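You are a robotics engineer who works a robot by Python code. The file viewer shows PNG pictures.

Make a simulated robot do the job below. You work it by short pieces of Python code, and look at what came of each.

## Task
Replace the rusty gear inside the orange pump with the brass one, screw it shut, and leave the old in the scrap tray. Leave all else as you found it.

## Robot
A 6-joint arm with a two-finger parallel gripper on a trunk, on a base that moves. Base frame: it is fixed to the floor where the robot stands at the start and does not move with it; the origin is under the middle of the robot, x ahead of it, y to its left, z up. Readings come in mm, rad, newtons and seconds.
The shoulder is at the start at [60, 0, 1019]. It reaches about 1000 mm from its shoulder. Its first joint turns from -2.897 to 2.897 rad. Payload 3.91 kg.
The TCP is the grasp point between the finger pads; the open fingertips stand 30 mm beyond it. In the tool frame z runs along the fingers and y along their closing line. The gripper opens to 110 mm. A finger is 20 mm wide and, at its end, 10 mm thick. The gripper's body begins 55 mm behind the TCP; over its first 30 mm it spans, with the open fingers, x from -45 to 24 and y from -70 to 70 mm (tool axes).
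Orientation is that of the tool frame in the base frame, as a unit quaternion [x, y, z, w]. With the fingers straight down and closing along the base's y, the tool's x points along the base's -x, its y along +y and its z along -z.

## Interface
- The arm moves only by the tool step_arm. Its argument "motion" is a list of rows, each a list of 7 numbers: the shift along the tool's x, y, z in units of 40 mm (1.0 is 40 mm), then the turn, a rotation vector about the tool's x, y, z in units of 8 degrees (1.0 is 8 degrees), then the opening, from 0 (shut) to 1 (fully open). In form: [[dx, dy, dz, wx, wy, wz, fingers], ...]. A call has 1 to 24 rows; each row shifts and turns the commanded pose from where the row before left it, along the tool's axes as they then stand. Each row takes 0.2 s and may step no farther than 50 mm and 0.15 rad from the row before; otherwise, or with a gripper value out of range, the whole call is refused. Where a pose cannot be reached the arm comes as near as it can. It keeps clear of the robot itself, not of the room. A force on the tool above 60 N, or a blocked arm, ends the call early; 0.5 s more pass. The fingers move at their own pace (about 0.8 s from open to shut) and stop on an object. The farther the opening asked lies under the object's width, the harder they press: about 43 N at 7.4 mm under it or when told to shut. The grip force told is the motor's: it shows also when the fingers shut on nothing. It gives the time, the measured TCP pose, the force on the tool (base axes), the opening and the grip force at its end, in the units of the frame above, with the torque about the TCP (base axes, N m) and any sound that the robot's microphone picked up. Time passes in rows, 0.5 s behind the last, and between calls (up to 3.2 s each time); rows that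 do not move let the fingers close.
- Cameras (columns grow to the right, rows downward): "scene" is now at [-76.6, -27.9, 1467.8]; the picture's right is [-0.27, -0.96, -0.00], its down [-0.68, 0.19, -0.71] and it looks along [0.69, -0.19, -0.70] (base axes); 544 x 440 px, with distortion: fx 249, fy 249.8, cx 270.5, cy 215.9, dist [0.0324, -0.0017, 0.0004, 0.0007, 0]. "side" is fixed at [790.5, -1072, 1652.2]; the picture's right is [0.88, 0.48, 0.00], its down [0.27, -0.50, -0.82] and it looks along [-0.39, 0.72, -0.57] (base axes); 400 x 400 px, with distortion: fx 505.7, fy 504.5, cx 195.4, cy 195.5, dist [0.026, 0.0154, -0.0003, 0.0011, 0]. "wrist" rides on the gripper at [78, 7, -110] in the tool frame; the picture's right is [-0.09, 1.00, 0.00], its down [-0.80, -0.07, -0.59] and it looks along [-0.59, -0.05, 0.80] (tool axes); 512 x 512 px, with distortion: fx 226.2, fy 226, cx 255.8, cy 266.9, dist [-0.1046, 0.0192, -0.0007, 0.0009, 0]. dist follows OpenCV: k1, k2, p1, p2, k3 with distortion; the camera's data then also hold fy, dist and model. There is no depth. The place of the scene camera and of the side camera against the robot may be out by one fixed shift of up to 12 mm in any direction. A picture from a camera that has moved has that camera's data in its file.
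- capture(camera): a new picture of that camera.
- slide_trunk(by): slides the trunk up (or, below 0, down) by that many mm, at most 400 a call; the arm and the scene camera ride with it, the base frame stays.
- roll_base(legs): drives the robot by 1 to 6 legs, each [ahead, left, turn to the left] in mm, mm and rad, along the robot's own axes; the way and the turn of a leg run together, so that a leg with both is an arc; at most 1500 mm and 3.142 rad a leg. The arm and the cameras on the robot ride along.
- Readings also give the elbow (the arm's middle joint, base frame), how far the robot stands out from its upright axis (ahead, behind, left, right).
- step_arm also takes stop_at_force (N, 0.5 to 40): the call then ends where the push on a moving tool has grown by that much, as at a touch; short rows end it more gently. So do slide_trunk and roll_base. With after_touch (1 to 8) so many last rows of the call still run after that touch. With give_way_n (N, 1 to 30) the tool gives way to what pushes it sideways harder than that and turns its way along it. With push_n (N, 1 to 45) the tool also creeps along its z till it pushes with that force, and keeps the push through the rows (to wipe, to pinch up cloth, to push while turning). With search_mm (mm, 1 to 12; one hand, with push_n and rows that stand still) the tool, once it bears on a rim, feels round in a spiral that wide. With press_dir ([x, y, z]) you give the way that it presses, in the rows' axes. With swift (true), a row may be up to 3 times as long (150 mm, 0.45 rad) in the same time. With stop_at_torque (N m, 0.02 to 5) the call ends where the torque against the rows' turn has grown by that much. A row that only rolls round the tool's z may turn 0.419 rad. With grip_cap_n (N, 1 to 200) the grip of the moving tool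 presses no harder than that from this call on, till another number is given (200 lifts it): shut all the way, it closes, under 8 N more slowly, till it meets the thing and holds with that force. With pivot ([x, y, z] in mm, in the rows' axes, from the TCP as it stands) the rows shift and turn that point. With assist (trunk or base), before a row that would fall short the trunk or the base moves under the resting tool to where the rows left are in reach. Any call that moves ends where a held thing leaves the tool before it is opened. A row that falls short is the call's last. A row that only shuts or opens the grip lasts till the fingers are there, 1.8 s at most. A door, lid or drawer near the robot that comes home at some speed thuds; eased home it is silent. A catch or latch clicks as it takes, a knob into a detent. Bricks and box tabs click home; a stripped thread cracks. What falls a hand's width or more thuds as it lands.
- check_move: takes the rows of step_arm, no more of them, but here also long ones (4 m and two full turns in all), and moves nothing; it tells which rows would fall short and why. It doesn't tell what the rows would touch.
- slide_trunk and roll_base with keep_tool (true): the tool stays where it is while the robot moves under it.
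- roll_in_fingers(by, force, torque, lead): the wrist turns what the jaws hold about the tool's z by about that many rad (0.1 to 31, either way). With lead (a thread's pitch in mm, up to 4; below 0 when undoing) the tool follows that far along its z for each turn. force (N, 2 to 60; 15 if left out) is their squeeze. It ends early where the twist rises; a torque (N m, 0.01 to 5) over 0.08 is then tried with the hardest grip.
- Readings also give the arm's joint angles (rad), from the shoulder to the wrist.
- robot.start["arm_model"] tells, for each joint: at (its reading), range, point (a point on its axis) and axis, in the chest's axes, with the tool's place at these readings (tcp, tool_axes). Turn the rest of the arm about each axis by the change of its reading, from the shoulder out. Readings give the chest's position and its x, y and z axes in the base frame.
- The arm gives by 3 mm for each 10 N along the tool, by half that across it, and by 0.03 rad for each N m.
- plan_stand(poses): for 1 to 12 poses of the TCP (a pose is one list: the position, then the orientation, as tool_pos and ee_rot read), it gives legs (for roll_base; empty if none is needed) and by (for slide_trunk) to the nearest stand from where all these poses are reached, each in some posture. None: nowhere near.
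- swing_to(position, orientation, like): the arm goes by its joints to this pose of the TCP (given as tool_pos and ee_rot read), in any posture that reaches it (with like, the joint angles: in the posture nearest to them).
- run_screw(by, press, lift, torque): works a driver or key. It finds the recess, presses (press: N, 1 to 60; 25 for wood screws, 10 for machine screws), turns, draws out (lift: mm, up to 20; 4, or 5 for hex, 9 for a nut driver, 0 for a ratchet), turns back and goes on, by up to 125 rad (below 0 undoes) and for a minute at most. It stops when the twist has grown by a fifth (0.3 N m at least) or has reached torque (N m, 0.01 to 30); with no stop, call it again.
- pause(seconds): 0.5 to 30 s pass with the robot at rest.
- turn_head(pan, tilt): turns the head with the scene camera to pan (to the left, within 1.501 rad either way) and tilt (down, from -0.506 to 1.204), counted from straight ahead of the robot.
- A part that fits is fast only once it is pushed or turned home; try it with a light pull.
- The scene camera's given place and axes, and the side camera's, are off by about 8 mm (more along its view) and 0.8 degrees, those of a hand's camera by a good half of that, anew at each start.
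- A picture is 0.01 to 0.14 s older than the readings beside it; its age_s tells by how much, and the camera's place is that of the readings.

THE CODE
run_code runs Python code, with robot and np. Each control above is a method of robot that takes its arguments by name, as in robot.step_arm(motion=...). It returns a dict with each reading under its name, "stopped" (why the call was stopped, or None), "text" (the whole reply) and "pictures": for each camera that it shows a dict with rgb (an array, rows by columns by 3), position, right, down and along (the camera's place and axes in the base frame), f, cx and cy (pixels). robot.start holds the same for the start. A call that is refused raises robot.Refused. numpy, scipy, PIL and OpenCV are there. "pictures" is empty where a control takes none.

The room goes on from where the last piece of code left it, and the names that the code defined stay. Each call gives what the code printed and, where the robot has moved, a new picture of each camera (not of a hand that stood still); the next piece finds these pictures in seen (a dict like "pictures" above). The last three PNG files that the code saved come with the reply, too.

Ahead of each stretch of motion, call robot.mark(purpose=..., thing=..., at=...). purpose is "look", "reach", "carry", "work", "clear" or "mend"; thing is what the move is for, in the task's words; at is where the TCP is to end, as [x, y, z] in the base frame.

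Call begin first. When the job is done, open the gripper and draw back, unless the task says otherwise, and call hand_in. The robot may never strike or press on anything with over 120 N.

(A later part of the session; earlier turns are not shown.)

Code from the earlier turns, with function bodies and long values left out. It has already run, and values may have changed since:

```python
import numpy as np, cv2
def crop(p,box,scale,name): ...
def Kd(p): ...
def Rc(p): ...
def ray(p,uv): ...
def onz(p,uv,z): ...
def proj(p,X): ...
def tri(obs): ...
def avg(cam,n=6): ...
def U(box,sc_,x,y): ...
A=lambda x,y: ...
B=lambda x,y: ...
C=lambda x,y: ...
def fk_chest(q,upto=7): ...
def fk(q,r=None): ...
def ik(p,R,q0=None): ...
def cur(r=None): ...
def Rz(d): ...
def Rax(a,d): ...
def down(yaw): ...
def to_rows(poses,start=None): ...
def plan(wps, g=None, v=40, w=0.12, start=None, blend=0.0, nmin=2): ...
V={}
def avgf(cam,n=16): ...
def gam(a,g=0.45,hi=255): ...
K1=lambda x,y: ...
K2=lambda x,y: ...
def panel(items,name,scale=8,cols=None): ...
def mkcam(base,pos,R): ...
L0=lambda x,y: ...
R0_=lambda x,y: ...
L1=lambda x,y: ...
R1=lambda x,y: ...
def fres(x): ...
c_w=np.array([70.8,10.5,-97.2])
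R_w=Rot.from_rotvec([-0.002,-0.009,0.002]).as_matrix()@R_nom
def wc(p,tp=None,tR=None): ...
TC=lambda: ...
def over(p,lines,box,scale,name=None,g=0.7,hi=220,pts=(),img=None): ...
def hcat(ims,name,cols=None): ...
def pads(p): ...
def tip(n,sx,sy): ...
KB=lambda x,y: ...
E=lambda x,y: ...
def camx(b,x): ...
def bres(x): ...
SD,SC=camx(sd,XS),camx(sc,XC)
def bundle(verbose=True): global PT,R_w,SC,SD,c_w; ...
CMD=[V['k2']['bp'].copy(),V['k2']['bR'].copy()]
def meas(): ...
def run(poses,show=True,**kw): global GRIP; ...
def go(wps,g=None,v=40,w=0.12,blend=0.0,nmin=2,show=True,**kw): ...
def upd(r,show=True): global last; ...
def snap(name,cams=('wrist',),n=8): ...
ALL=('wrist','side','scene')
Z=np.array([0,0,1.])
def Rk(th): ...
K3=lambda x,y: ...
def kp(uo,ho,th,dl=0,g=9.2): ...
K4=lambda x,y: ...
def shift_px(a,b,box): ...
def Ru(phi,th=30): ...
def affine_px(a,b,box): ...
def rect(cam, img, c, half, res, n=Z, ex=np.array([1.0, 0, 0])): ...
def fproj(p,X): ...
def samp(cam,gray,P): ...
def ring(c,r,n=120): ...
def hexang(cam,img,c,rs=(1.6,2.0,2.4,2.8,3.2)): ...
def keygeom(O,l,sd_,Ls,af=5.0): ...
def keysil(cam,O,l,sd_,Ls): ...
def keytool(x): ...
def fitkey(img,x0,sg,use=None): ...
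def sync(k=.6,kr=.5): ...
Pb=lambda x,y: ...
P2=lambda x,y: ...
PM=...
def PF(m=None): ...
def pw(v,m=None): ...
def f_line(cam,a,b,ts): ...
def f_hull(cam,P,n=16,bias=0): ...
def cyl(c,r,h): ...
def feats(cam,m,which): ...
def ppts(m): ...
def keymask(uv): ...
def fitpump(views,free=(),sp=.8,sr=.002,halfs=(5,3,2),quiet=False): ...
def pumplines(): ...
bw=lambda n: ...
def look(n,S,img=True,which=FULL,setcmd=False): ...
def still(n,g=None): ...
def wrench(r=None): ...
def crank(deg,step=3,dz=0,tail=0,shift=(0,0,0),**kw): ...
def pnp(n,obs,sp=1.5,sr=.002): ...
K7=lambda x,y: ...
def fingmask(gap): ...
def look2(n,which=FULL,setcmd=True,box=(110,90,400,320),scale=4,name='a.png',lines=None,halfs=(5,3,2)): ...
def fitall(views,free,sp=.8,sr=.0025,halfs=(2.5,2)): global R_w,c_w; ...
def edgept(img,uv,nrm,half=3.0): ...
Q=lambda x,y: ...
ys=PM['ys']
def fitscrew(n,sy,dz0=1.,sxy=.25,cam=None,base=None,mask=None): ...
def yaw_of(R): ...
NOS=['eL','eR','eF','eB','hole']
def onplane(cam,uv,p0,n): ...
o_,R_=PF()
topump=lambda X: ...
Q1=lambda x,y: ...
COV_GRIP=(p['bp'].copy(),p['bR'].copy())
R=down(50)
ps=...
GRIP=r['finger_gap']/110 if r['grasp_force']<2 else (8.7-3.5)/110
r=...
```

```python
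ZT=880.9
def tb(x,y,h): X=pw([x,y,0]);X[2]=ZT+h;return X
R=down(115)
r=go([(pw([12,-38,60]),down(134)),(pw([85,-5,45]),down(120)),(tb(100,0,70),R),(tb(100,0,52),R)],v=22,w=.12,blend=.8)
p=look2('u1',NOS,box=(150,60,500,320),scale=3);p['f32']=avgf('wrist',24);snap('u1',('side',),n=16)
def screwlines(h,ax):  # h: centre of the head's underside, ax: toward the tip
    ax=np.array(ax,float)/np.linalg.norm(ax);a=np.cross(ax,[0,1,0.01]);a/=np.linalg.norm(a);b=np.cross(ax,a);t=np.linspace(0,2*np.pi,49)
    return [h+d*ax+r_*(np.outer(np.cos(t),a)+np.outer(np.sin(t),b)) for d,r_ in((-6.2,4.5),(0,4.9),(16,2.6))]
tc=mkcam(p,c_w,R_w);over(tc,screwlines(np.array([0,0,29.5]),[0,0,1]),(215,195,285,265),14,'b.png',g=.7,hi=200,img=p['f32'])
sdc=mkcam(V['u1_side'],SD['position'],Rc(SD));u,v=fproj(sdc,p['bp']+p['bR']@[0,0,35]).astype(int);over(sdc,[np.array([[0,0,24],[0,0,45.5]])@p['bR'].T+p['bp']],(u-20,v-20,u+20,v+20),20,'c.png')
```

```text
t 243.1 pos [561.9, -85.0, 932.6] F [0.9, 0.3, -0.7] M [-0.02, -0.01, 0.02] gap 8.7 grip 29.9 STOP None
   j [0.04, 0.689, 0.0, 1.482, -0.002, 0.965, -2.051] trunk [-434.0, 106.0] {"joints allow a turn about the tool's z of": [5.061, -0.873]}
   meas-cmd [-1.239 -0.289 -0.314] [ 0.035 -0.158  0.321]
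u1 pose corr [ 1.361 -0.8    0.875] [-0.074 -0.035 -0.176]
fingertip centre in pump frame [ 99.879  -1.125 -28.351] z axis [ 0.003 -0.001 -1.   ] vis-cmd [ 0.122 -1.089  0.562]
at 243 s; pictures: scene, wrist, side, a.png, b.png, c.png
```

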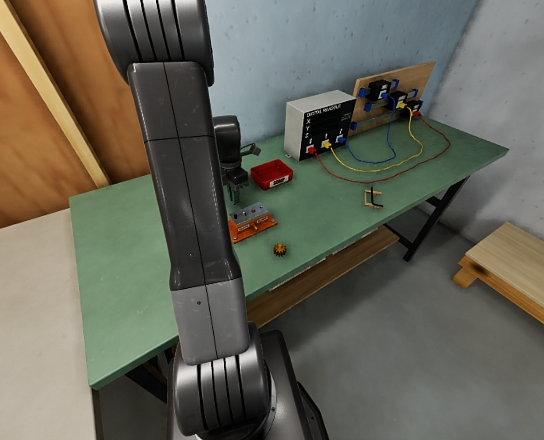

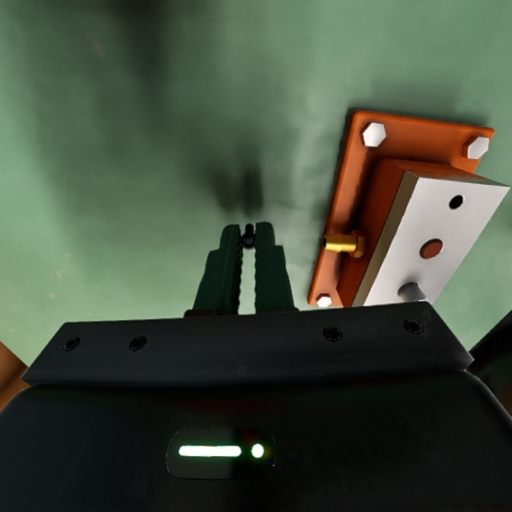

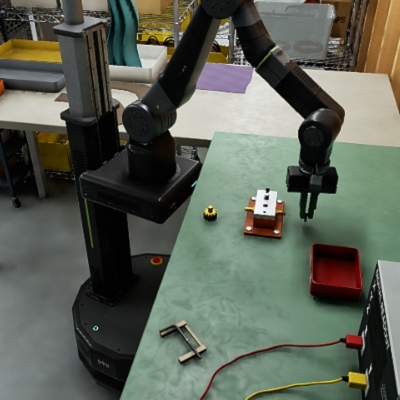

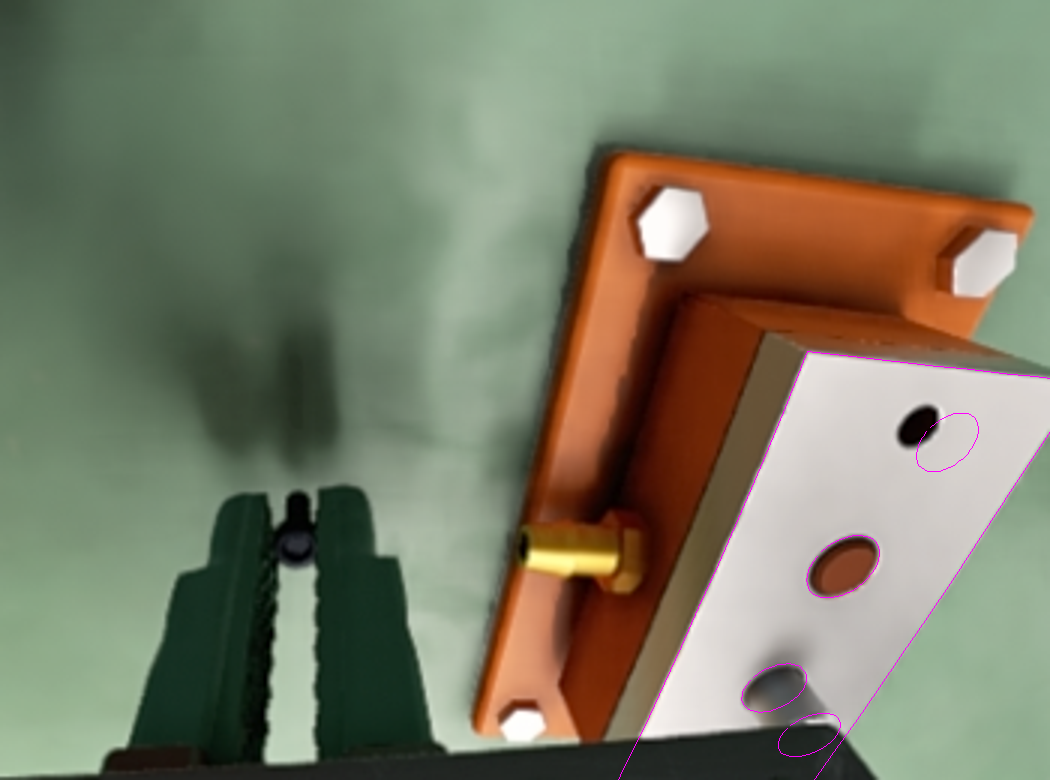

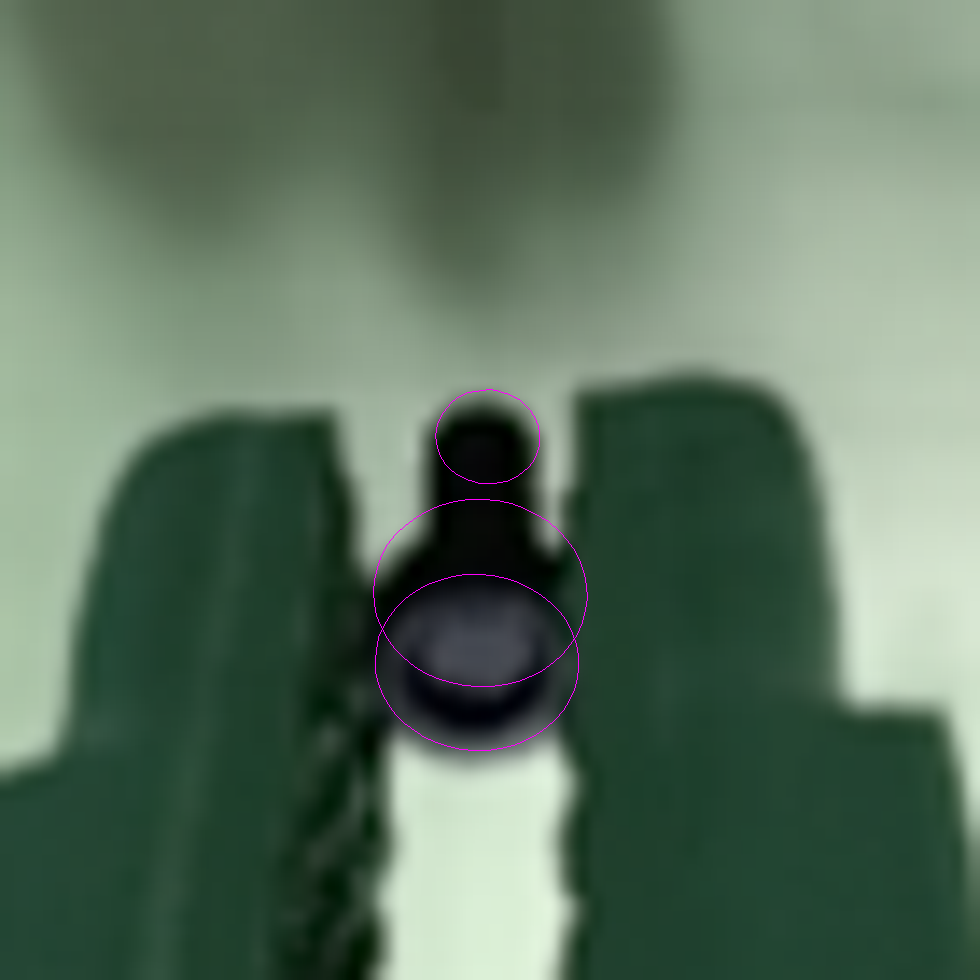

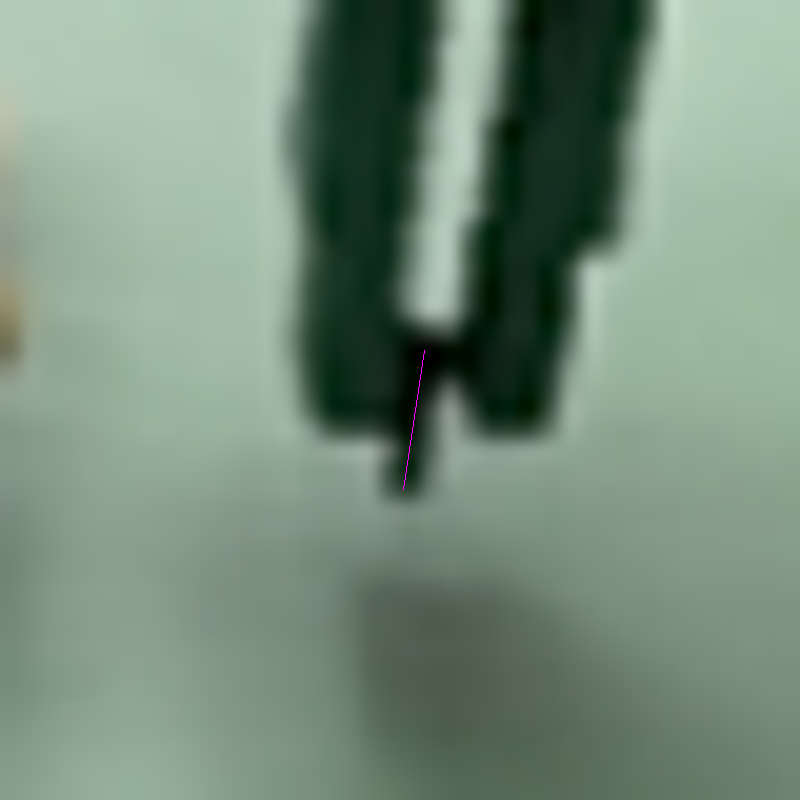

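```python
r=go((CMD[0]-10*Z,R),v=1.6,stop_at_force=2.5)
r=run([(CMD[0]-.5*Z,CMD[1],GRIP)]*3)
p=look2('u2',NOS,name=None)
robot.mark(purpose='clear',thing='near screw',at=list(tb(100,0,70)))
r=run(still(3,13/110))
p=look2('u3',NOS,name=None);snap('u3',('side',),n=16)
hcat([over(mkcam(V[n],c_w,R_w),screwlines(np.array([0,0,28.5]),[0,0,1]),(215,195,285,265),9,g=.7,hi=160) for n in('u2','u3')],'a.png')
sdc=mkcam(V['u3_side'],SD['position'],Rc(SD));over(sdc,[],(u-20,v-20,u+20,v+20),20,'c.png')
```

```text
t 245.2 pos [564.2, -84.6, 925.7] F [-1.0, 0.9, 2.0] M [-0.01, -0.02, -0.01] gap 8.7 grip 30.9 STOP stopped in row 8: the force on the tool changed by as much as was asked; the commanded pose now lies on the row's line, as far along as the tool got
   j [0.04, 0.705, 0.0, 1.478, 0.002, 0.963, -2.054] trunk [-434.0, 106.0] {"joints allow a turn about the tool's z of": [5.061, -0.873], 'stopped in row 8': "the force on the tool changed by as much as was asked; the commanded pose now lies on the row's line, as far along as the tool got"}
   meas [564.039 -84.269 926.641]
t 245.9 pos [564.2, -84.6, 925.7] F [0.7, -0.2, 2.0] M [0.02, -0.01, 0.01] gap 8.7 grip 30.8 STOP None
   j [0.04, 0.705, 0.0, 1.478, 0.002, 0.963, -2.054] trunk [-434.0, 106.0] {'mean force': [0.32, 0.0, 1.65], "joints allow a turn about the tool's z of": [5.061, -0.873]}
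   meas-cmd [0.009 0.093 0.548] [ 0.097 -0.061 -0.   ]
u2 pose corr [ 0.039 -0.776 -0.261] [-0.011 -0.084 -0.072]
fingertip centre in pump frame [100.024  -0.82  -35.384] z axis [-0.005  0.001 -1.   ] vis-cmd [ 0.048 -0.683  0.287]
t 247.1 pos [562.7, -84.8, 924.1] F [0.1, -0.2, 0.4] M [-0.04, 0.0, 0.0] gap 12.6 grip 0.1 STOP None
   j [0.04, 0.705, 0.0, 1.478, 0.002, 0.963, -2.046] trunk [-434.0, 106.0] {'mean force': [0.07, 0.08, 0.57], "joints allow a turn about the tool's z of": [5.061, -0.873]}
   meas-cmd [-0.064  0.318 -1.778] [ 0.071  0.182 -0.5  ]
u3 pose corr [-0.012 -0.278  0.975] [-0.035 -0.081 -0.058]
fingertip centre in pump frame [ 99.921  -0.724 -36.186] z axis [-0.006  0.002 -1.   ] vis-cmd [-0.075  0.04  -0.803]
at 247 s; pictures: scene, wrist, side, a.png, c.png
```

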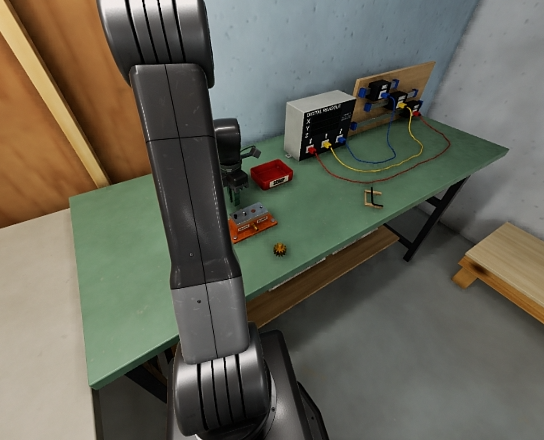

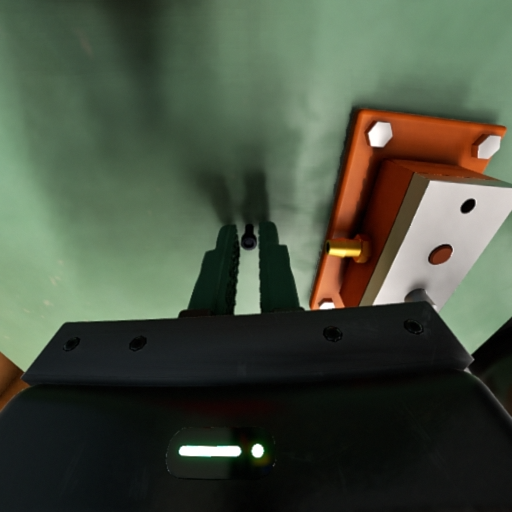

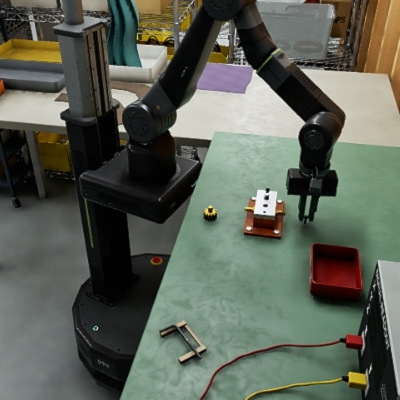

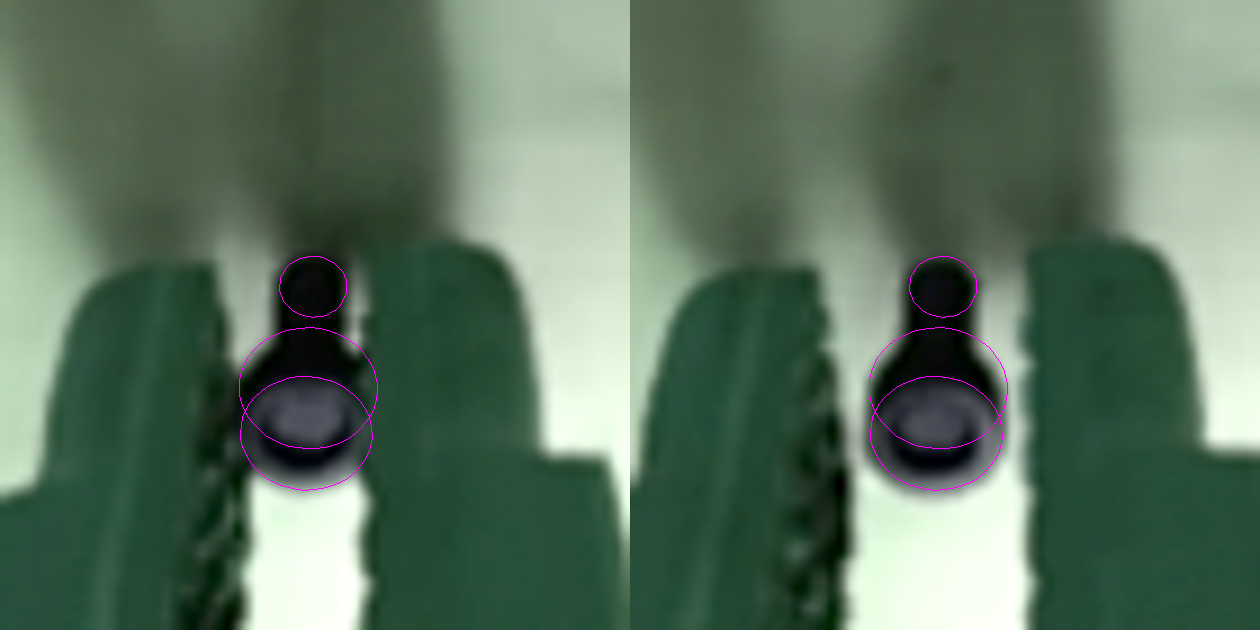

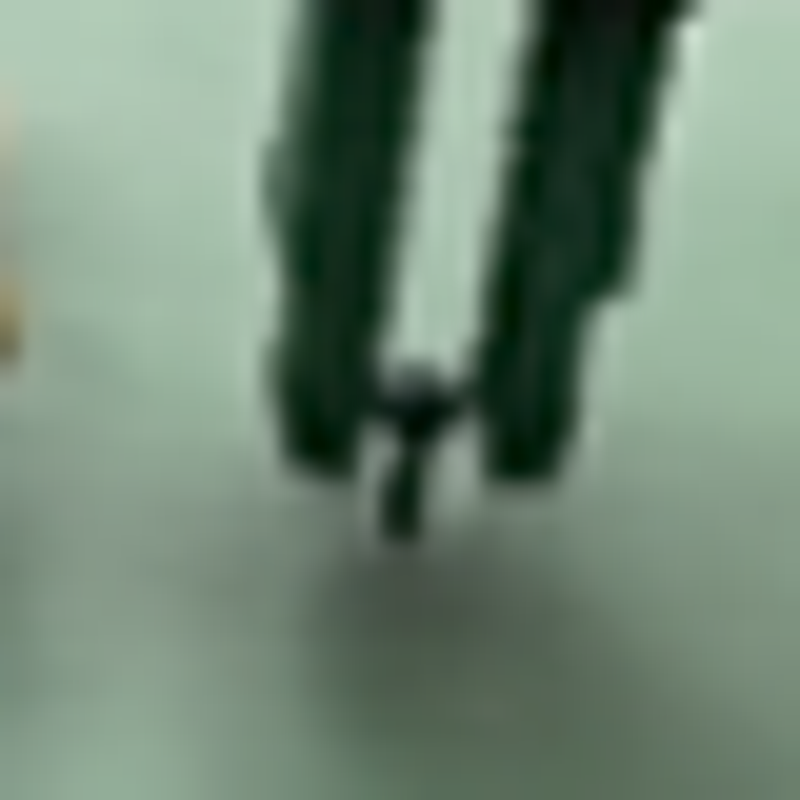

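```python
SCR_A=(V['u3']['bp'].copy(),V['u3']['bR'].copy())
R=down(17.5);g_=16/110
ps=[(CMD[0]+h*Z,CMD[1],g_) for h in(2,9,22)]
robot.mark(purpose='reach',thing='far screw',at=list(pw([0,ys,34])))
ps+=plan([(pw([75,10,52]),down(85)),(pw([0,ys,54]),down(24)),(pw([0,ys,47]),R)],g=g_,v=24,w=.14,blend=.8,start=ps[-1][:2])
r=run(ps)
p=look2('t5',NOS)
```

```text
t 250.9 pos [454.9, -74.2, 979.1] F [0.5, 0.5, -0.3] M [0.03, 0.0, 0.0] gap 15.6 grip 0.0 STOP None
   j [0.024, 0.419, 0.0, 1.766, 0.002, 0.951, -0.34] trunk [-434.0, 106.0] {"joints allow a turn about the tool's z of": [3.316, -2.618]}
   meas-cmd [-1.028 -0.054  0.523] [ 0.052 -0.34   0.558]
t5 pose corr [ 1.226  0.312 -0.889] [-0.     0.023 -0.107]
fingertip centre in pump frame [ 0.433 41.963 16.634] z axis [ 0.006  0.001 -1.   ] vis-cmd [ 0.198  0.258 -0.367]
at 251 s; pictures: scene, wrist, side, a.png
```

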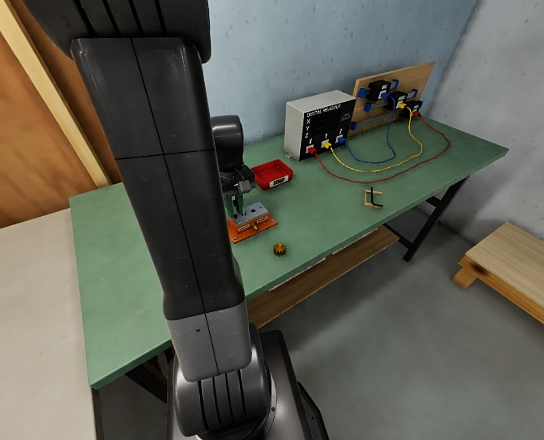

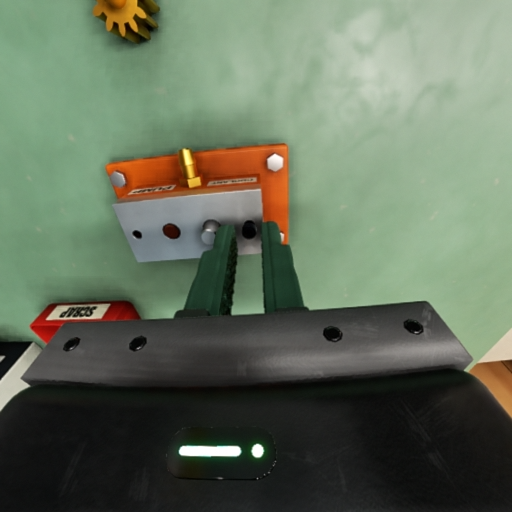

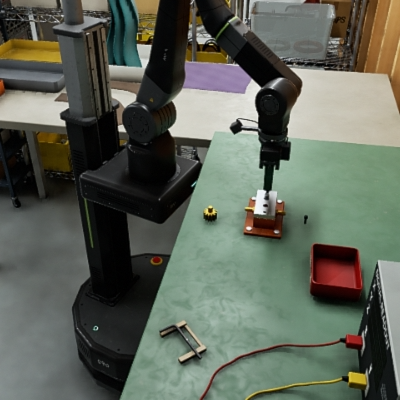

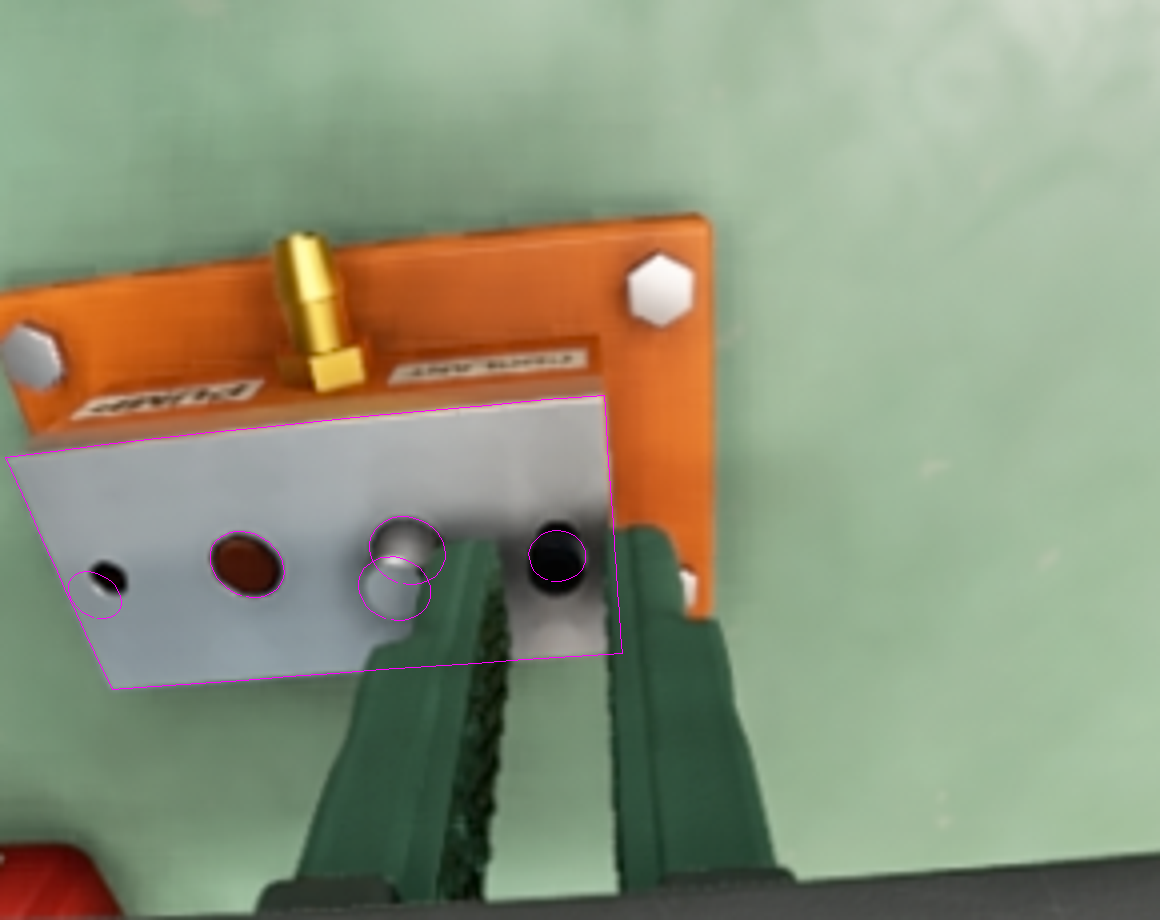

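```python
r=go([(pw([0,ys+.2,42]),R),(pw([0,ys+.2,33.8]),R)],v=5)
robot.mark(purpose='work',thing='unscrew the far screw',at=list(pw([0,ys,38])))
r=upd(robot.roll_in_fingers(by=-9,force=15,lead=-1))
CMD[:]=meas();GRIP=r['finger_gap']/110 if r['grasp_force']<2 else (8.7-3.5)/110
p=look2('t6',NOS)
if r['stopped'] and 'come off' in r['stopped']:
    robot.mark(purpose='carry',thing='far screw to the table',at=list(tb(100,55,45)))
    e=(pw([0,ys,54])-CMD[0])*[.5,.5,1]
    r=go((CMD[0]+e,CMD[1]),v=5,stop_at_force=6)
    p=look2('t7',NOS)
    over(mkcam(p,c_w,R_w),screwlines(np.array([0,0,28.5]),[0,0,1]),(215,195,285,265),12,'b.png',g=.7,hi=200)
```

```text
t 252.0 pos [453.5, -74.7, 964.1] F [0.1, 0.0, 0.0] M [-0.01, 0.0, -0.01] gap 15.6 grip 0.0 STOP None
   j [0.024, 0.442, 0.0, 1.782, 0.002, 0.913, -0.33] trunk [-434.0, 106.0] {"joints allow a turn about the tool's z of": [3.316, -2.618]}
   meas-cmd [-1.943 -0.34  -0.905] [ 0.035 -0.227 -0.008]
t 264.6 pos [454.6, -74.5, 970.7] F [-0.2, 0.4, 0.2] M [0.01, 0.01, 0.0] gap 8.9 grip 15.4 STOP it has come off its thread and is still held
   j [0.021, 0.431, 0.0, 1.777, -0.007, 0.93, -2.592] trunk [-434.0, 106.0] {'fingers rolled': -5.411, 'strokes': 3}
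t6 pose corr [ 0.169 -0.278  0.807] [-0.041  0.007  0.005]
fingertip centre in pump frame [-1.185 41.982 10.393] z axis [ 0.003 -0.006 -1.   ] vis-cmd [ 0.169 -0.278  0.807]
t 265.7 pos [455.0, -74.0, 984.4] F [-0.1, -0.2, 0.1] M [0.01, -0.01, 0.0] gap 8.8 grip 21.1 STOP None
   j [0.017, 0.41, 0.0, 1.758, -0.007, 0.97, -2.59] trunk [-434.0, 106.0] {"joints allow a turn about the tool's z of": [5.585, -0.349]}
   meas-cmd [ 0.363  1.096 -1.07 ] [-0.037  0.135 -0.005]
t7 pose corr [ 0.317 -0.219  0.09 ] [-0.046 -0.008 -0.048]
fingertip centre in pump frame [ 0.256 42.409 23.021] z axis [ 0.    -0.007 -1.   ] vis-cmd [ 0.68   0.877 -0.98 ]
at 266 s; pictures: scene, wrist, side, a.png, b.png
```

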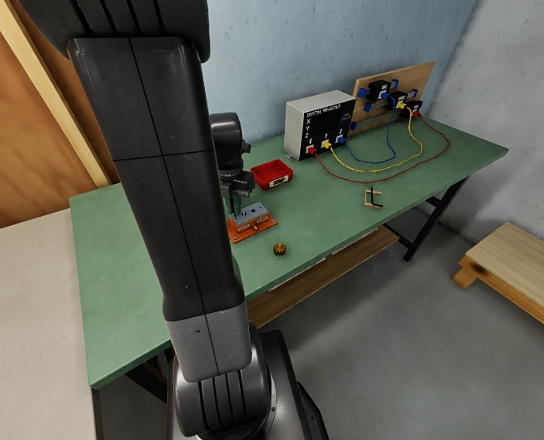

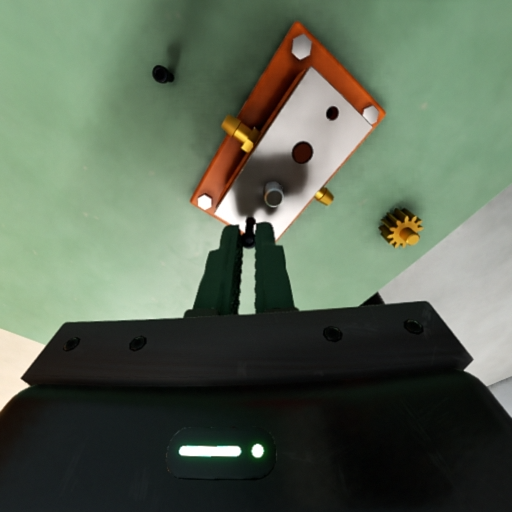

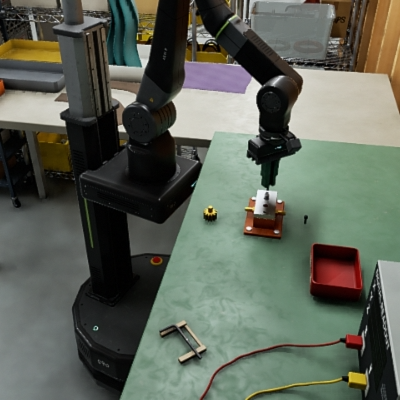

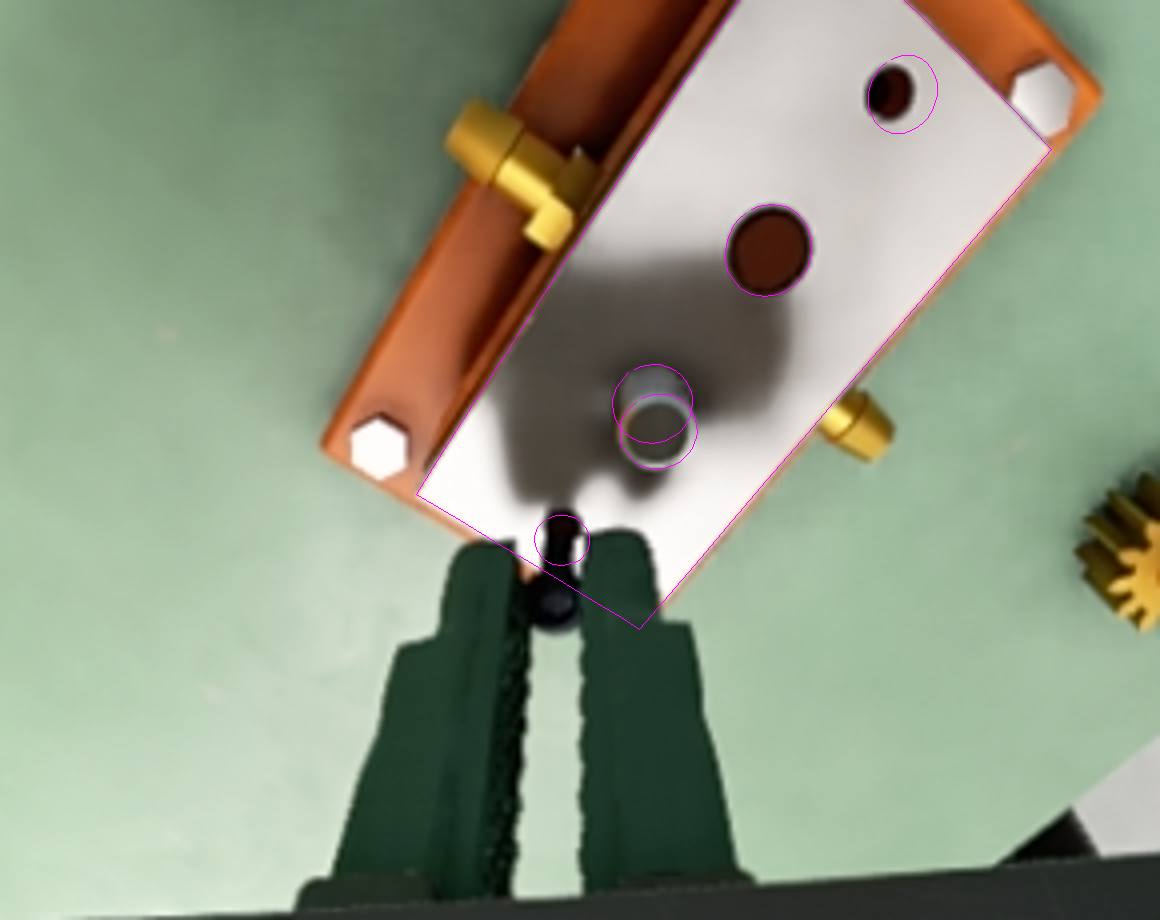

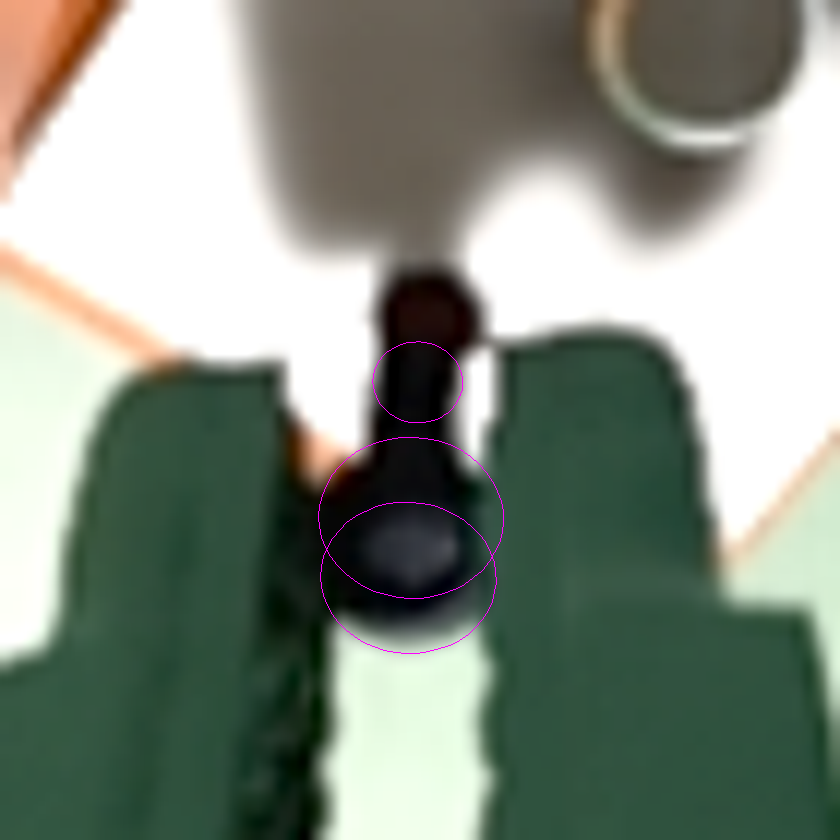

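```python
R=down(115)
r=go([(pw([12,44,60]),down(142)),(pw([85,54,45]),down(122)),(tb(100,55,72),R),(tb(100,55,53),R)],v=22,w=.12,blend=.8)
p=look2('v1',NOS,name=None)
r=go((CMD[0]-10*Z,R),v=1.6,stop_at_force=2.5)
p=look2('v2',NOS,name=None)
hcat([over(mkcam(V[n],c_w,R_w),screwlines(np.array([0,0,30]),[0,0,1]),(215,195,285,265),9,g=.7,hi=160) for n in('v1','v2')],'a.png')
```

```text
t 267.8 pos [547.0, -31.1, 933.7] F [-0.4, 0.2, -0.2] M [-0.03, 0.02, 0.01] gap 8.8 grip 20.8 STOP None
   j [-0.07, 0.648, 0.0, 1.552, 0.0, 0.941, -1.941] trunk [-434.0, 106.0] {"joints allow a turn about the tool's z of": [4.887, -1.047]}
   meas-cmd [0.324 0.55  0.336] [ 0.035 -0.158  0.163]
v1 pose corr [ 0.034 -0.181  0.376] [-0.224  0.083 -0.032]
fingertip centre in pump frame [100.46   55.138 -27.199] z axis [ 0.001 -0.003 -1.   ] vis-cmd [0.358 0.369 0.713]
t 269.9 pos [547.2, -32.1, 925.9] F [-0.1, 0.4, -0.3] M [0.0, 0.0, -0.02] gap 8.8 grip 21.4 STOP stopped in row 8: the force on the tool changed by as much as was asked; the commanded pose now lies on the row's line, as far along as the tool got
   j [-0.07, 0.663, 0.0, 1.553, 0.0, 0.923, -1.941] trunk [-434.0, 106.0] {"joints allow a turn about the tool's z of": [4.887, -1.047], 'stopped in row 8': "the force on the tool changed by as much as was asked; the commanded pose now lies on the row's line, as far along as the tool got"}
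   meas [547.446 -30.821 926.514]
v2 pose corr [ 0.061 -0.169 -0.469] [-0.047  0.029 -0.113]
fingertip centre in pump frame [100.478  55.537 -35.767] z axis [-0.003 -0.001 -1.   ] vis-cmd [ 0.061 -0.169 -0.469]
at 270 s; pictures: scene, wrist, side, a.png
```

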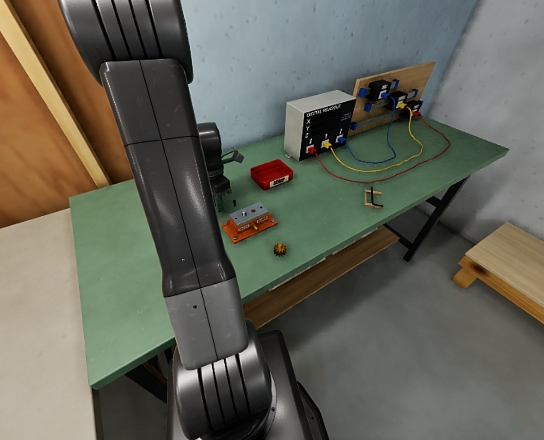

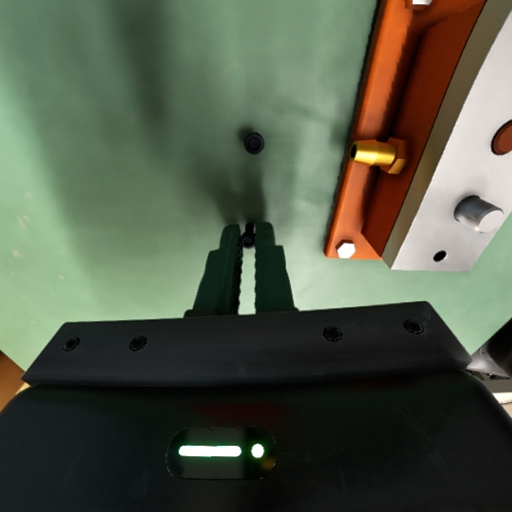

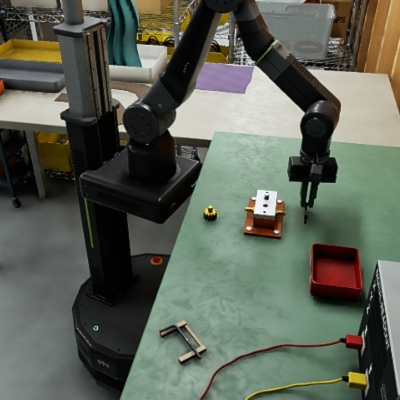

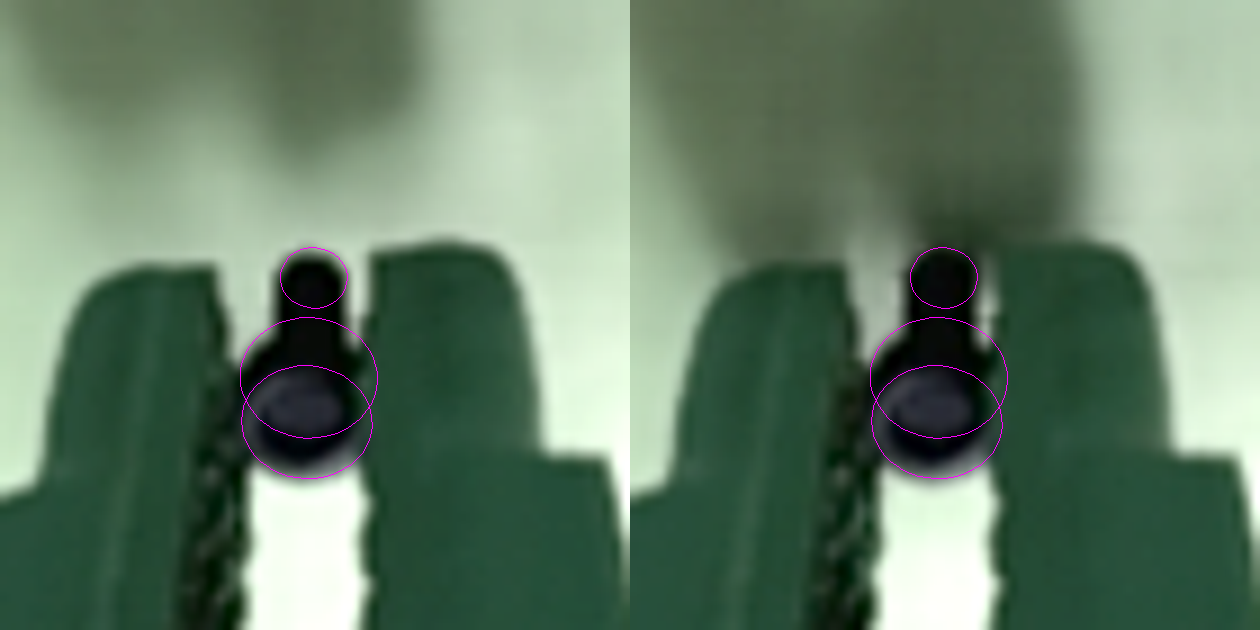

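```python
r=run([(CMD[0]-.4*Z,CMD[1],GRIP)]*2,show=False)
robot.mark(purpose='clear',thing='far screw',at=list(tb(100,55,70)))
r=run(still(3,13/110),show=False)
p=look2('v3',NOS,name=None);SCR_B=(p['bp'].copy(),p['bR'].copy())
over(mkcam(p,c_w,R_w),screwlines(np.array([0,0,29]),[0,0,1]),(215,195,285,265),9,'b.png',g=.7,hi=160)
R=down(90+PM['yaw'])
ps=[(CMD[0]+h*Z,CMD[1],g_) for h,g_ in((2,.17),(9,.25),(22,.35))]
robot.mark(purpose='reach',thing='pump cover',at=list(pw([0,0,22])))
ps+=plan([(pw([85,45,55]),down(113)),(pw([5,3,58]),R),(pw([0,0,40]),R)],g=61/110,v=26,w=.14,blend=.8,start=ps[-1][:2])
r=run(ps)
p=look2('c7',NOS)
```

```text
v3 pose corr [-0.325 -0.211  0.111] [-0.117  0.094 -0.101]
fingertip centre in pump frame [ 99.818  55.394 -36.83 ] z axis [-0.003  0.003 -1.   ] vis-cmd [-0.599 -0.483 -0.663]
t 274.3 pos [468.7, -114.6, 972.0] F [-0.1, -0.4, 0.6] M [-0.01, 0.01, 0.0] gap 61.0 grip 0.2 STOP None
   j [0.12, 0.471, 0.0, 1.709, 0.0, 0.958, -1.997] trunk [-434.0, 106.0] {"joints allow a turn about the tool's z of": [4.887, -0.873]}
   meas-cmd [0.049 0.059 1.088] [ 0.     0.    -0.026]
c7 pose corr [ 0.199 -0.747 -0.036] [-0.088 -0.037 -0.237]
fingertip centre in pump frame [ 0.034 -0.781 11.051] z axis [ 0.001 -0.002 -1.   ] vis-cmd [ 0.248 -0.689  1.051]
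at 274 s; pictures: scene, wrist, side, b.png, a.png
```

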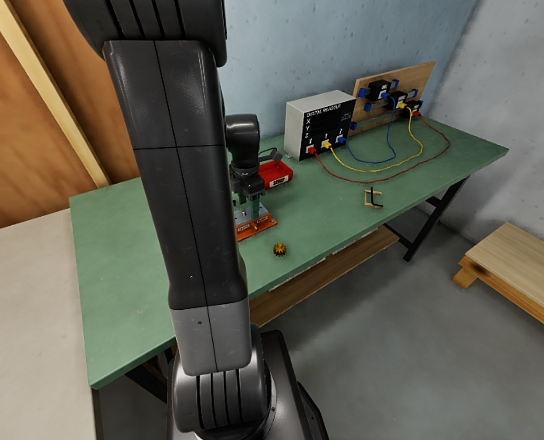

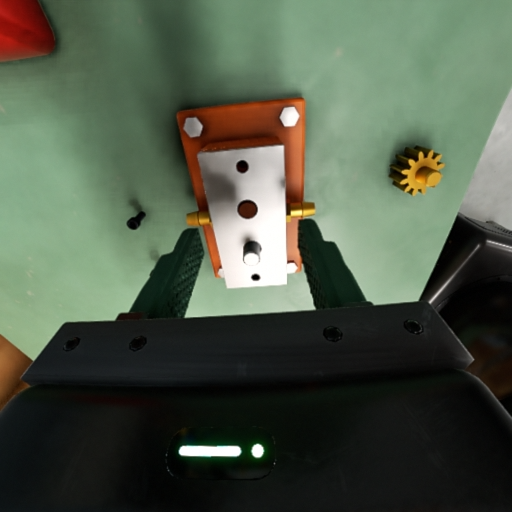

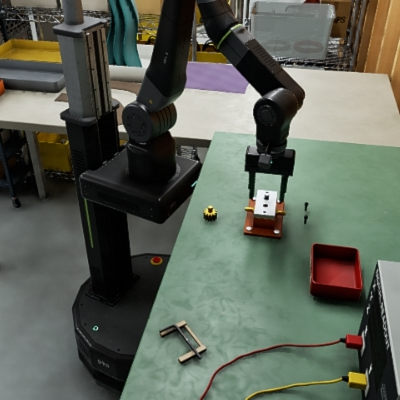

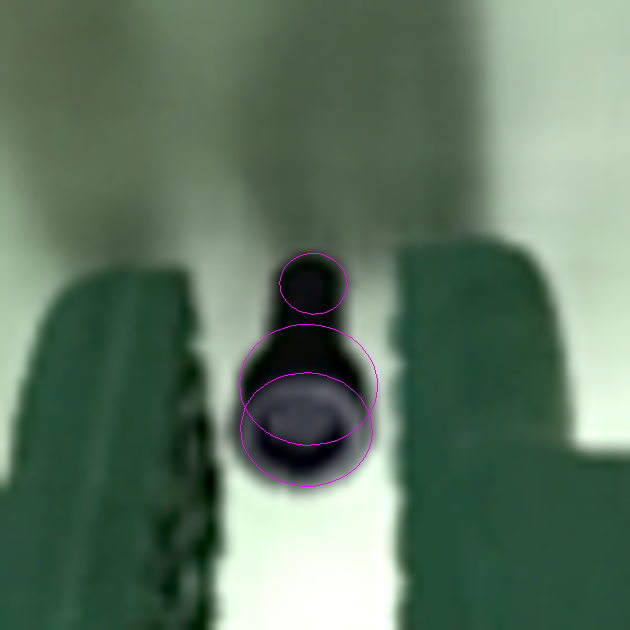

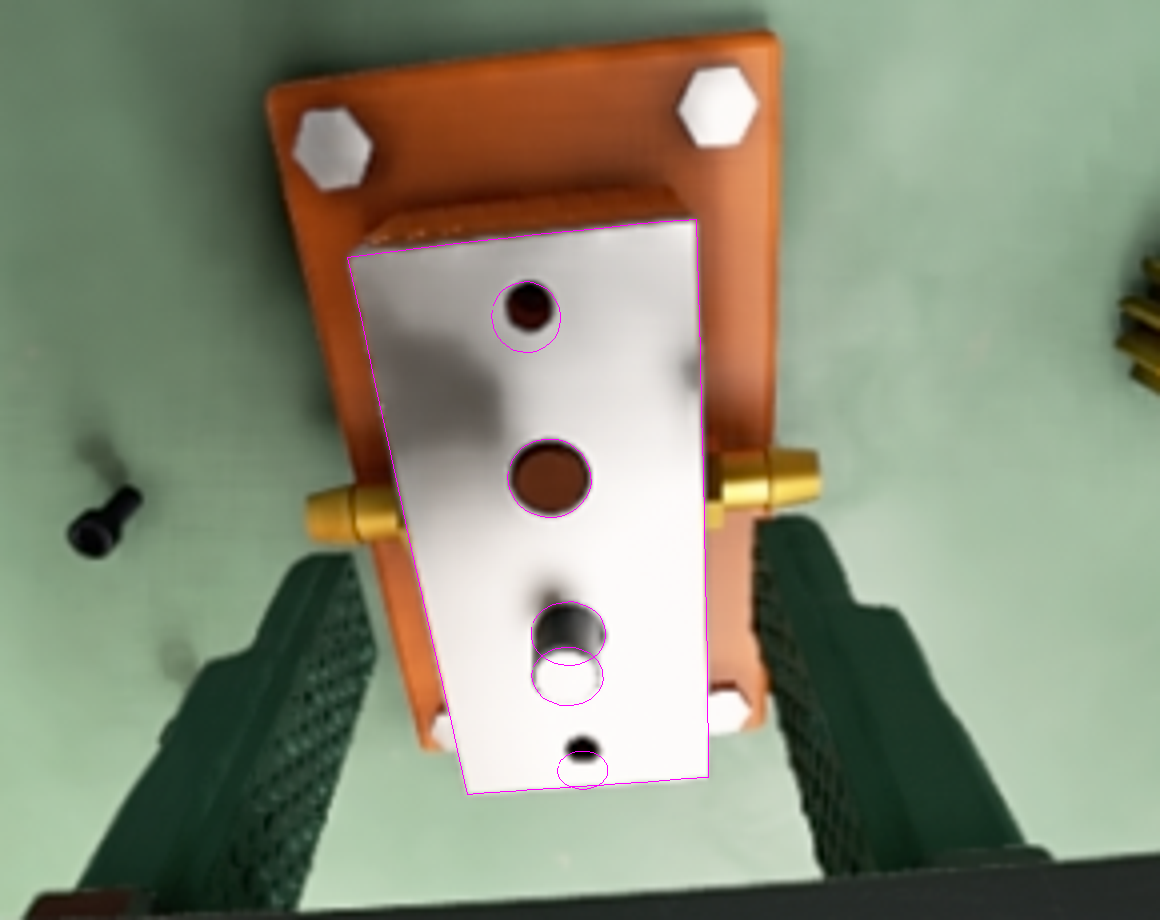

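```python
r=go([(pw([0,0,34]),R),(pw([0,0,21.8]),R)],v=7,show=False)
r=run(still(4,0.0))
p=look2('c8',NOS,name=None);COV_GRIP=(p['bp'].copy(),p['bR'].copy())
robot.mark(purpose='carry',thing='pump cover to the table',at=list(tb(-98,80,33)))
r=go((CMD[0]+32*Z,CMD[1]),v=5,stop_at_force=10)
p=snap('c9',ALL)
crop(V['c9_side'],(235,165,305,245),12,'b.png');hcat([over(V[n],[],(150,70,350,320),3.5,g=.8,hi=255) for n in('c8','c9')],'a.png')
```

```text
t 276.9 pos [467.5, -114.3, 953.0] F [-1.1, 0.1, -0.8] M [0.06, 0.04, 0.03] gap 50.0 grip 42.9 STOP None
   j [0.119, 0.504, 0.0, 1.733, 0.0, 0.899, -2.002] trunk [-434.0, 106.0] {'mean force': [-0.16, 0.15, -0.02], "joints allow a turn about the tool's z of": [4.887, -0.873]}
   meas-cmd [0.01  0.233 0.015] [-0.111 -0.345  0.454]
c8 pose corr [-0.371 -0.223 -0.307] [ 0.043  0.05  -0.162]
fingertip centre in pump frame [-0.204  0.039 -8.492] z axis [ 0.005 -0.001 -1.   ] vis-cmd [-0.361  0.01  -0.292]
t 279.0 pos [468.8, -113.2, 983.8] F [0.2, 0.3, -1.7] M [0.05, -0.03, -0.02] gap 50.0 grip 42.9 STOP None
   j [0.117, 0.45, 0.0, 1.698, -0.002, 0.984, -2.0] trunk [-434.0, 106.0] {"joints allow a turn about the tool's z of": [4.887, -0.873]}
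   meas-cmd [ 1.221  0.673 -1.193] [-0.043 -0.05   0.162]
at 279 s; pictures: scene, wrist, side, b.png, a.png
```

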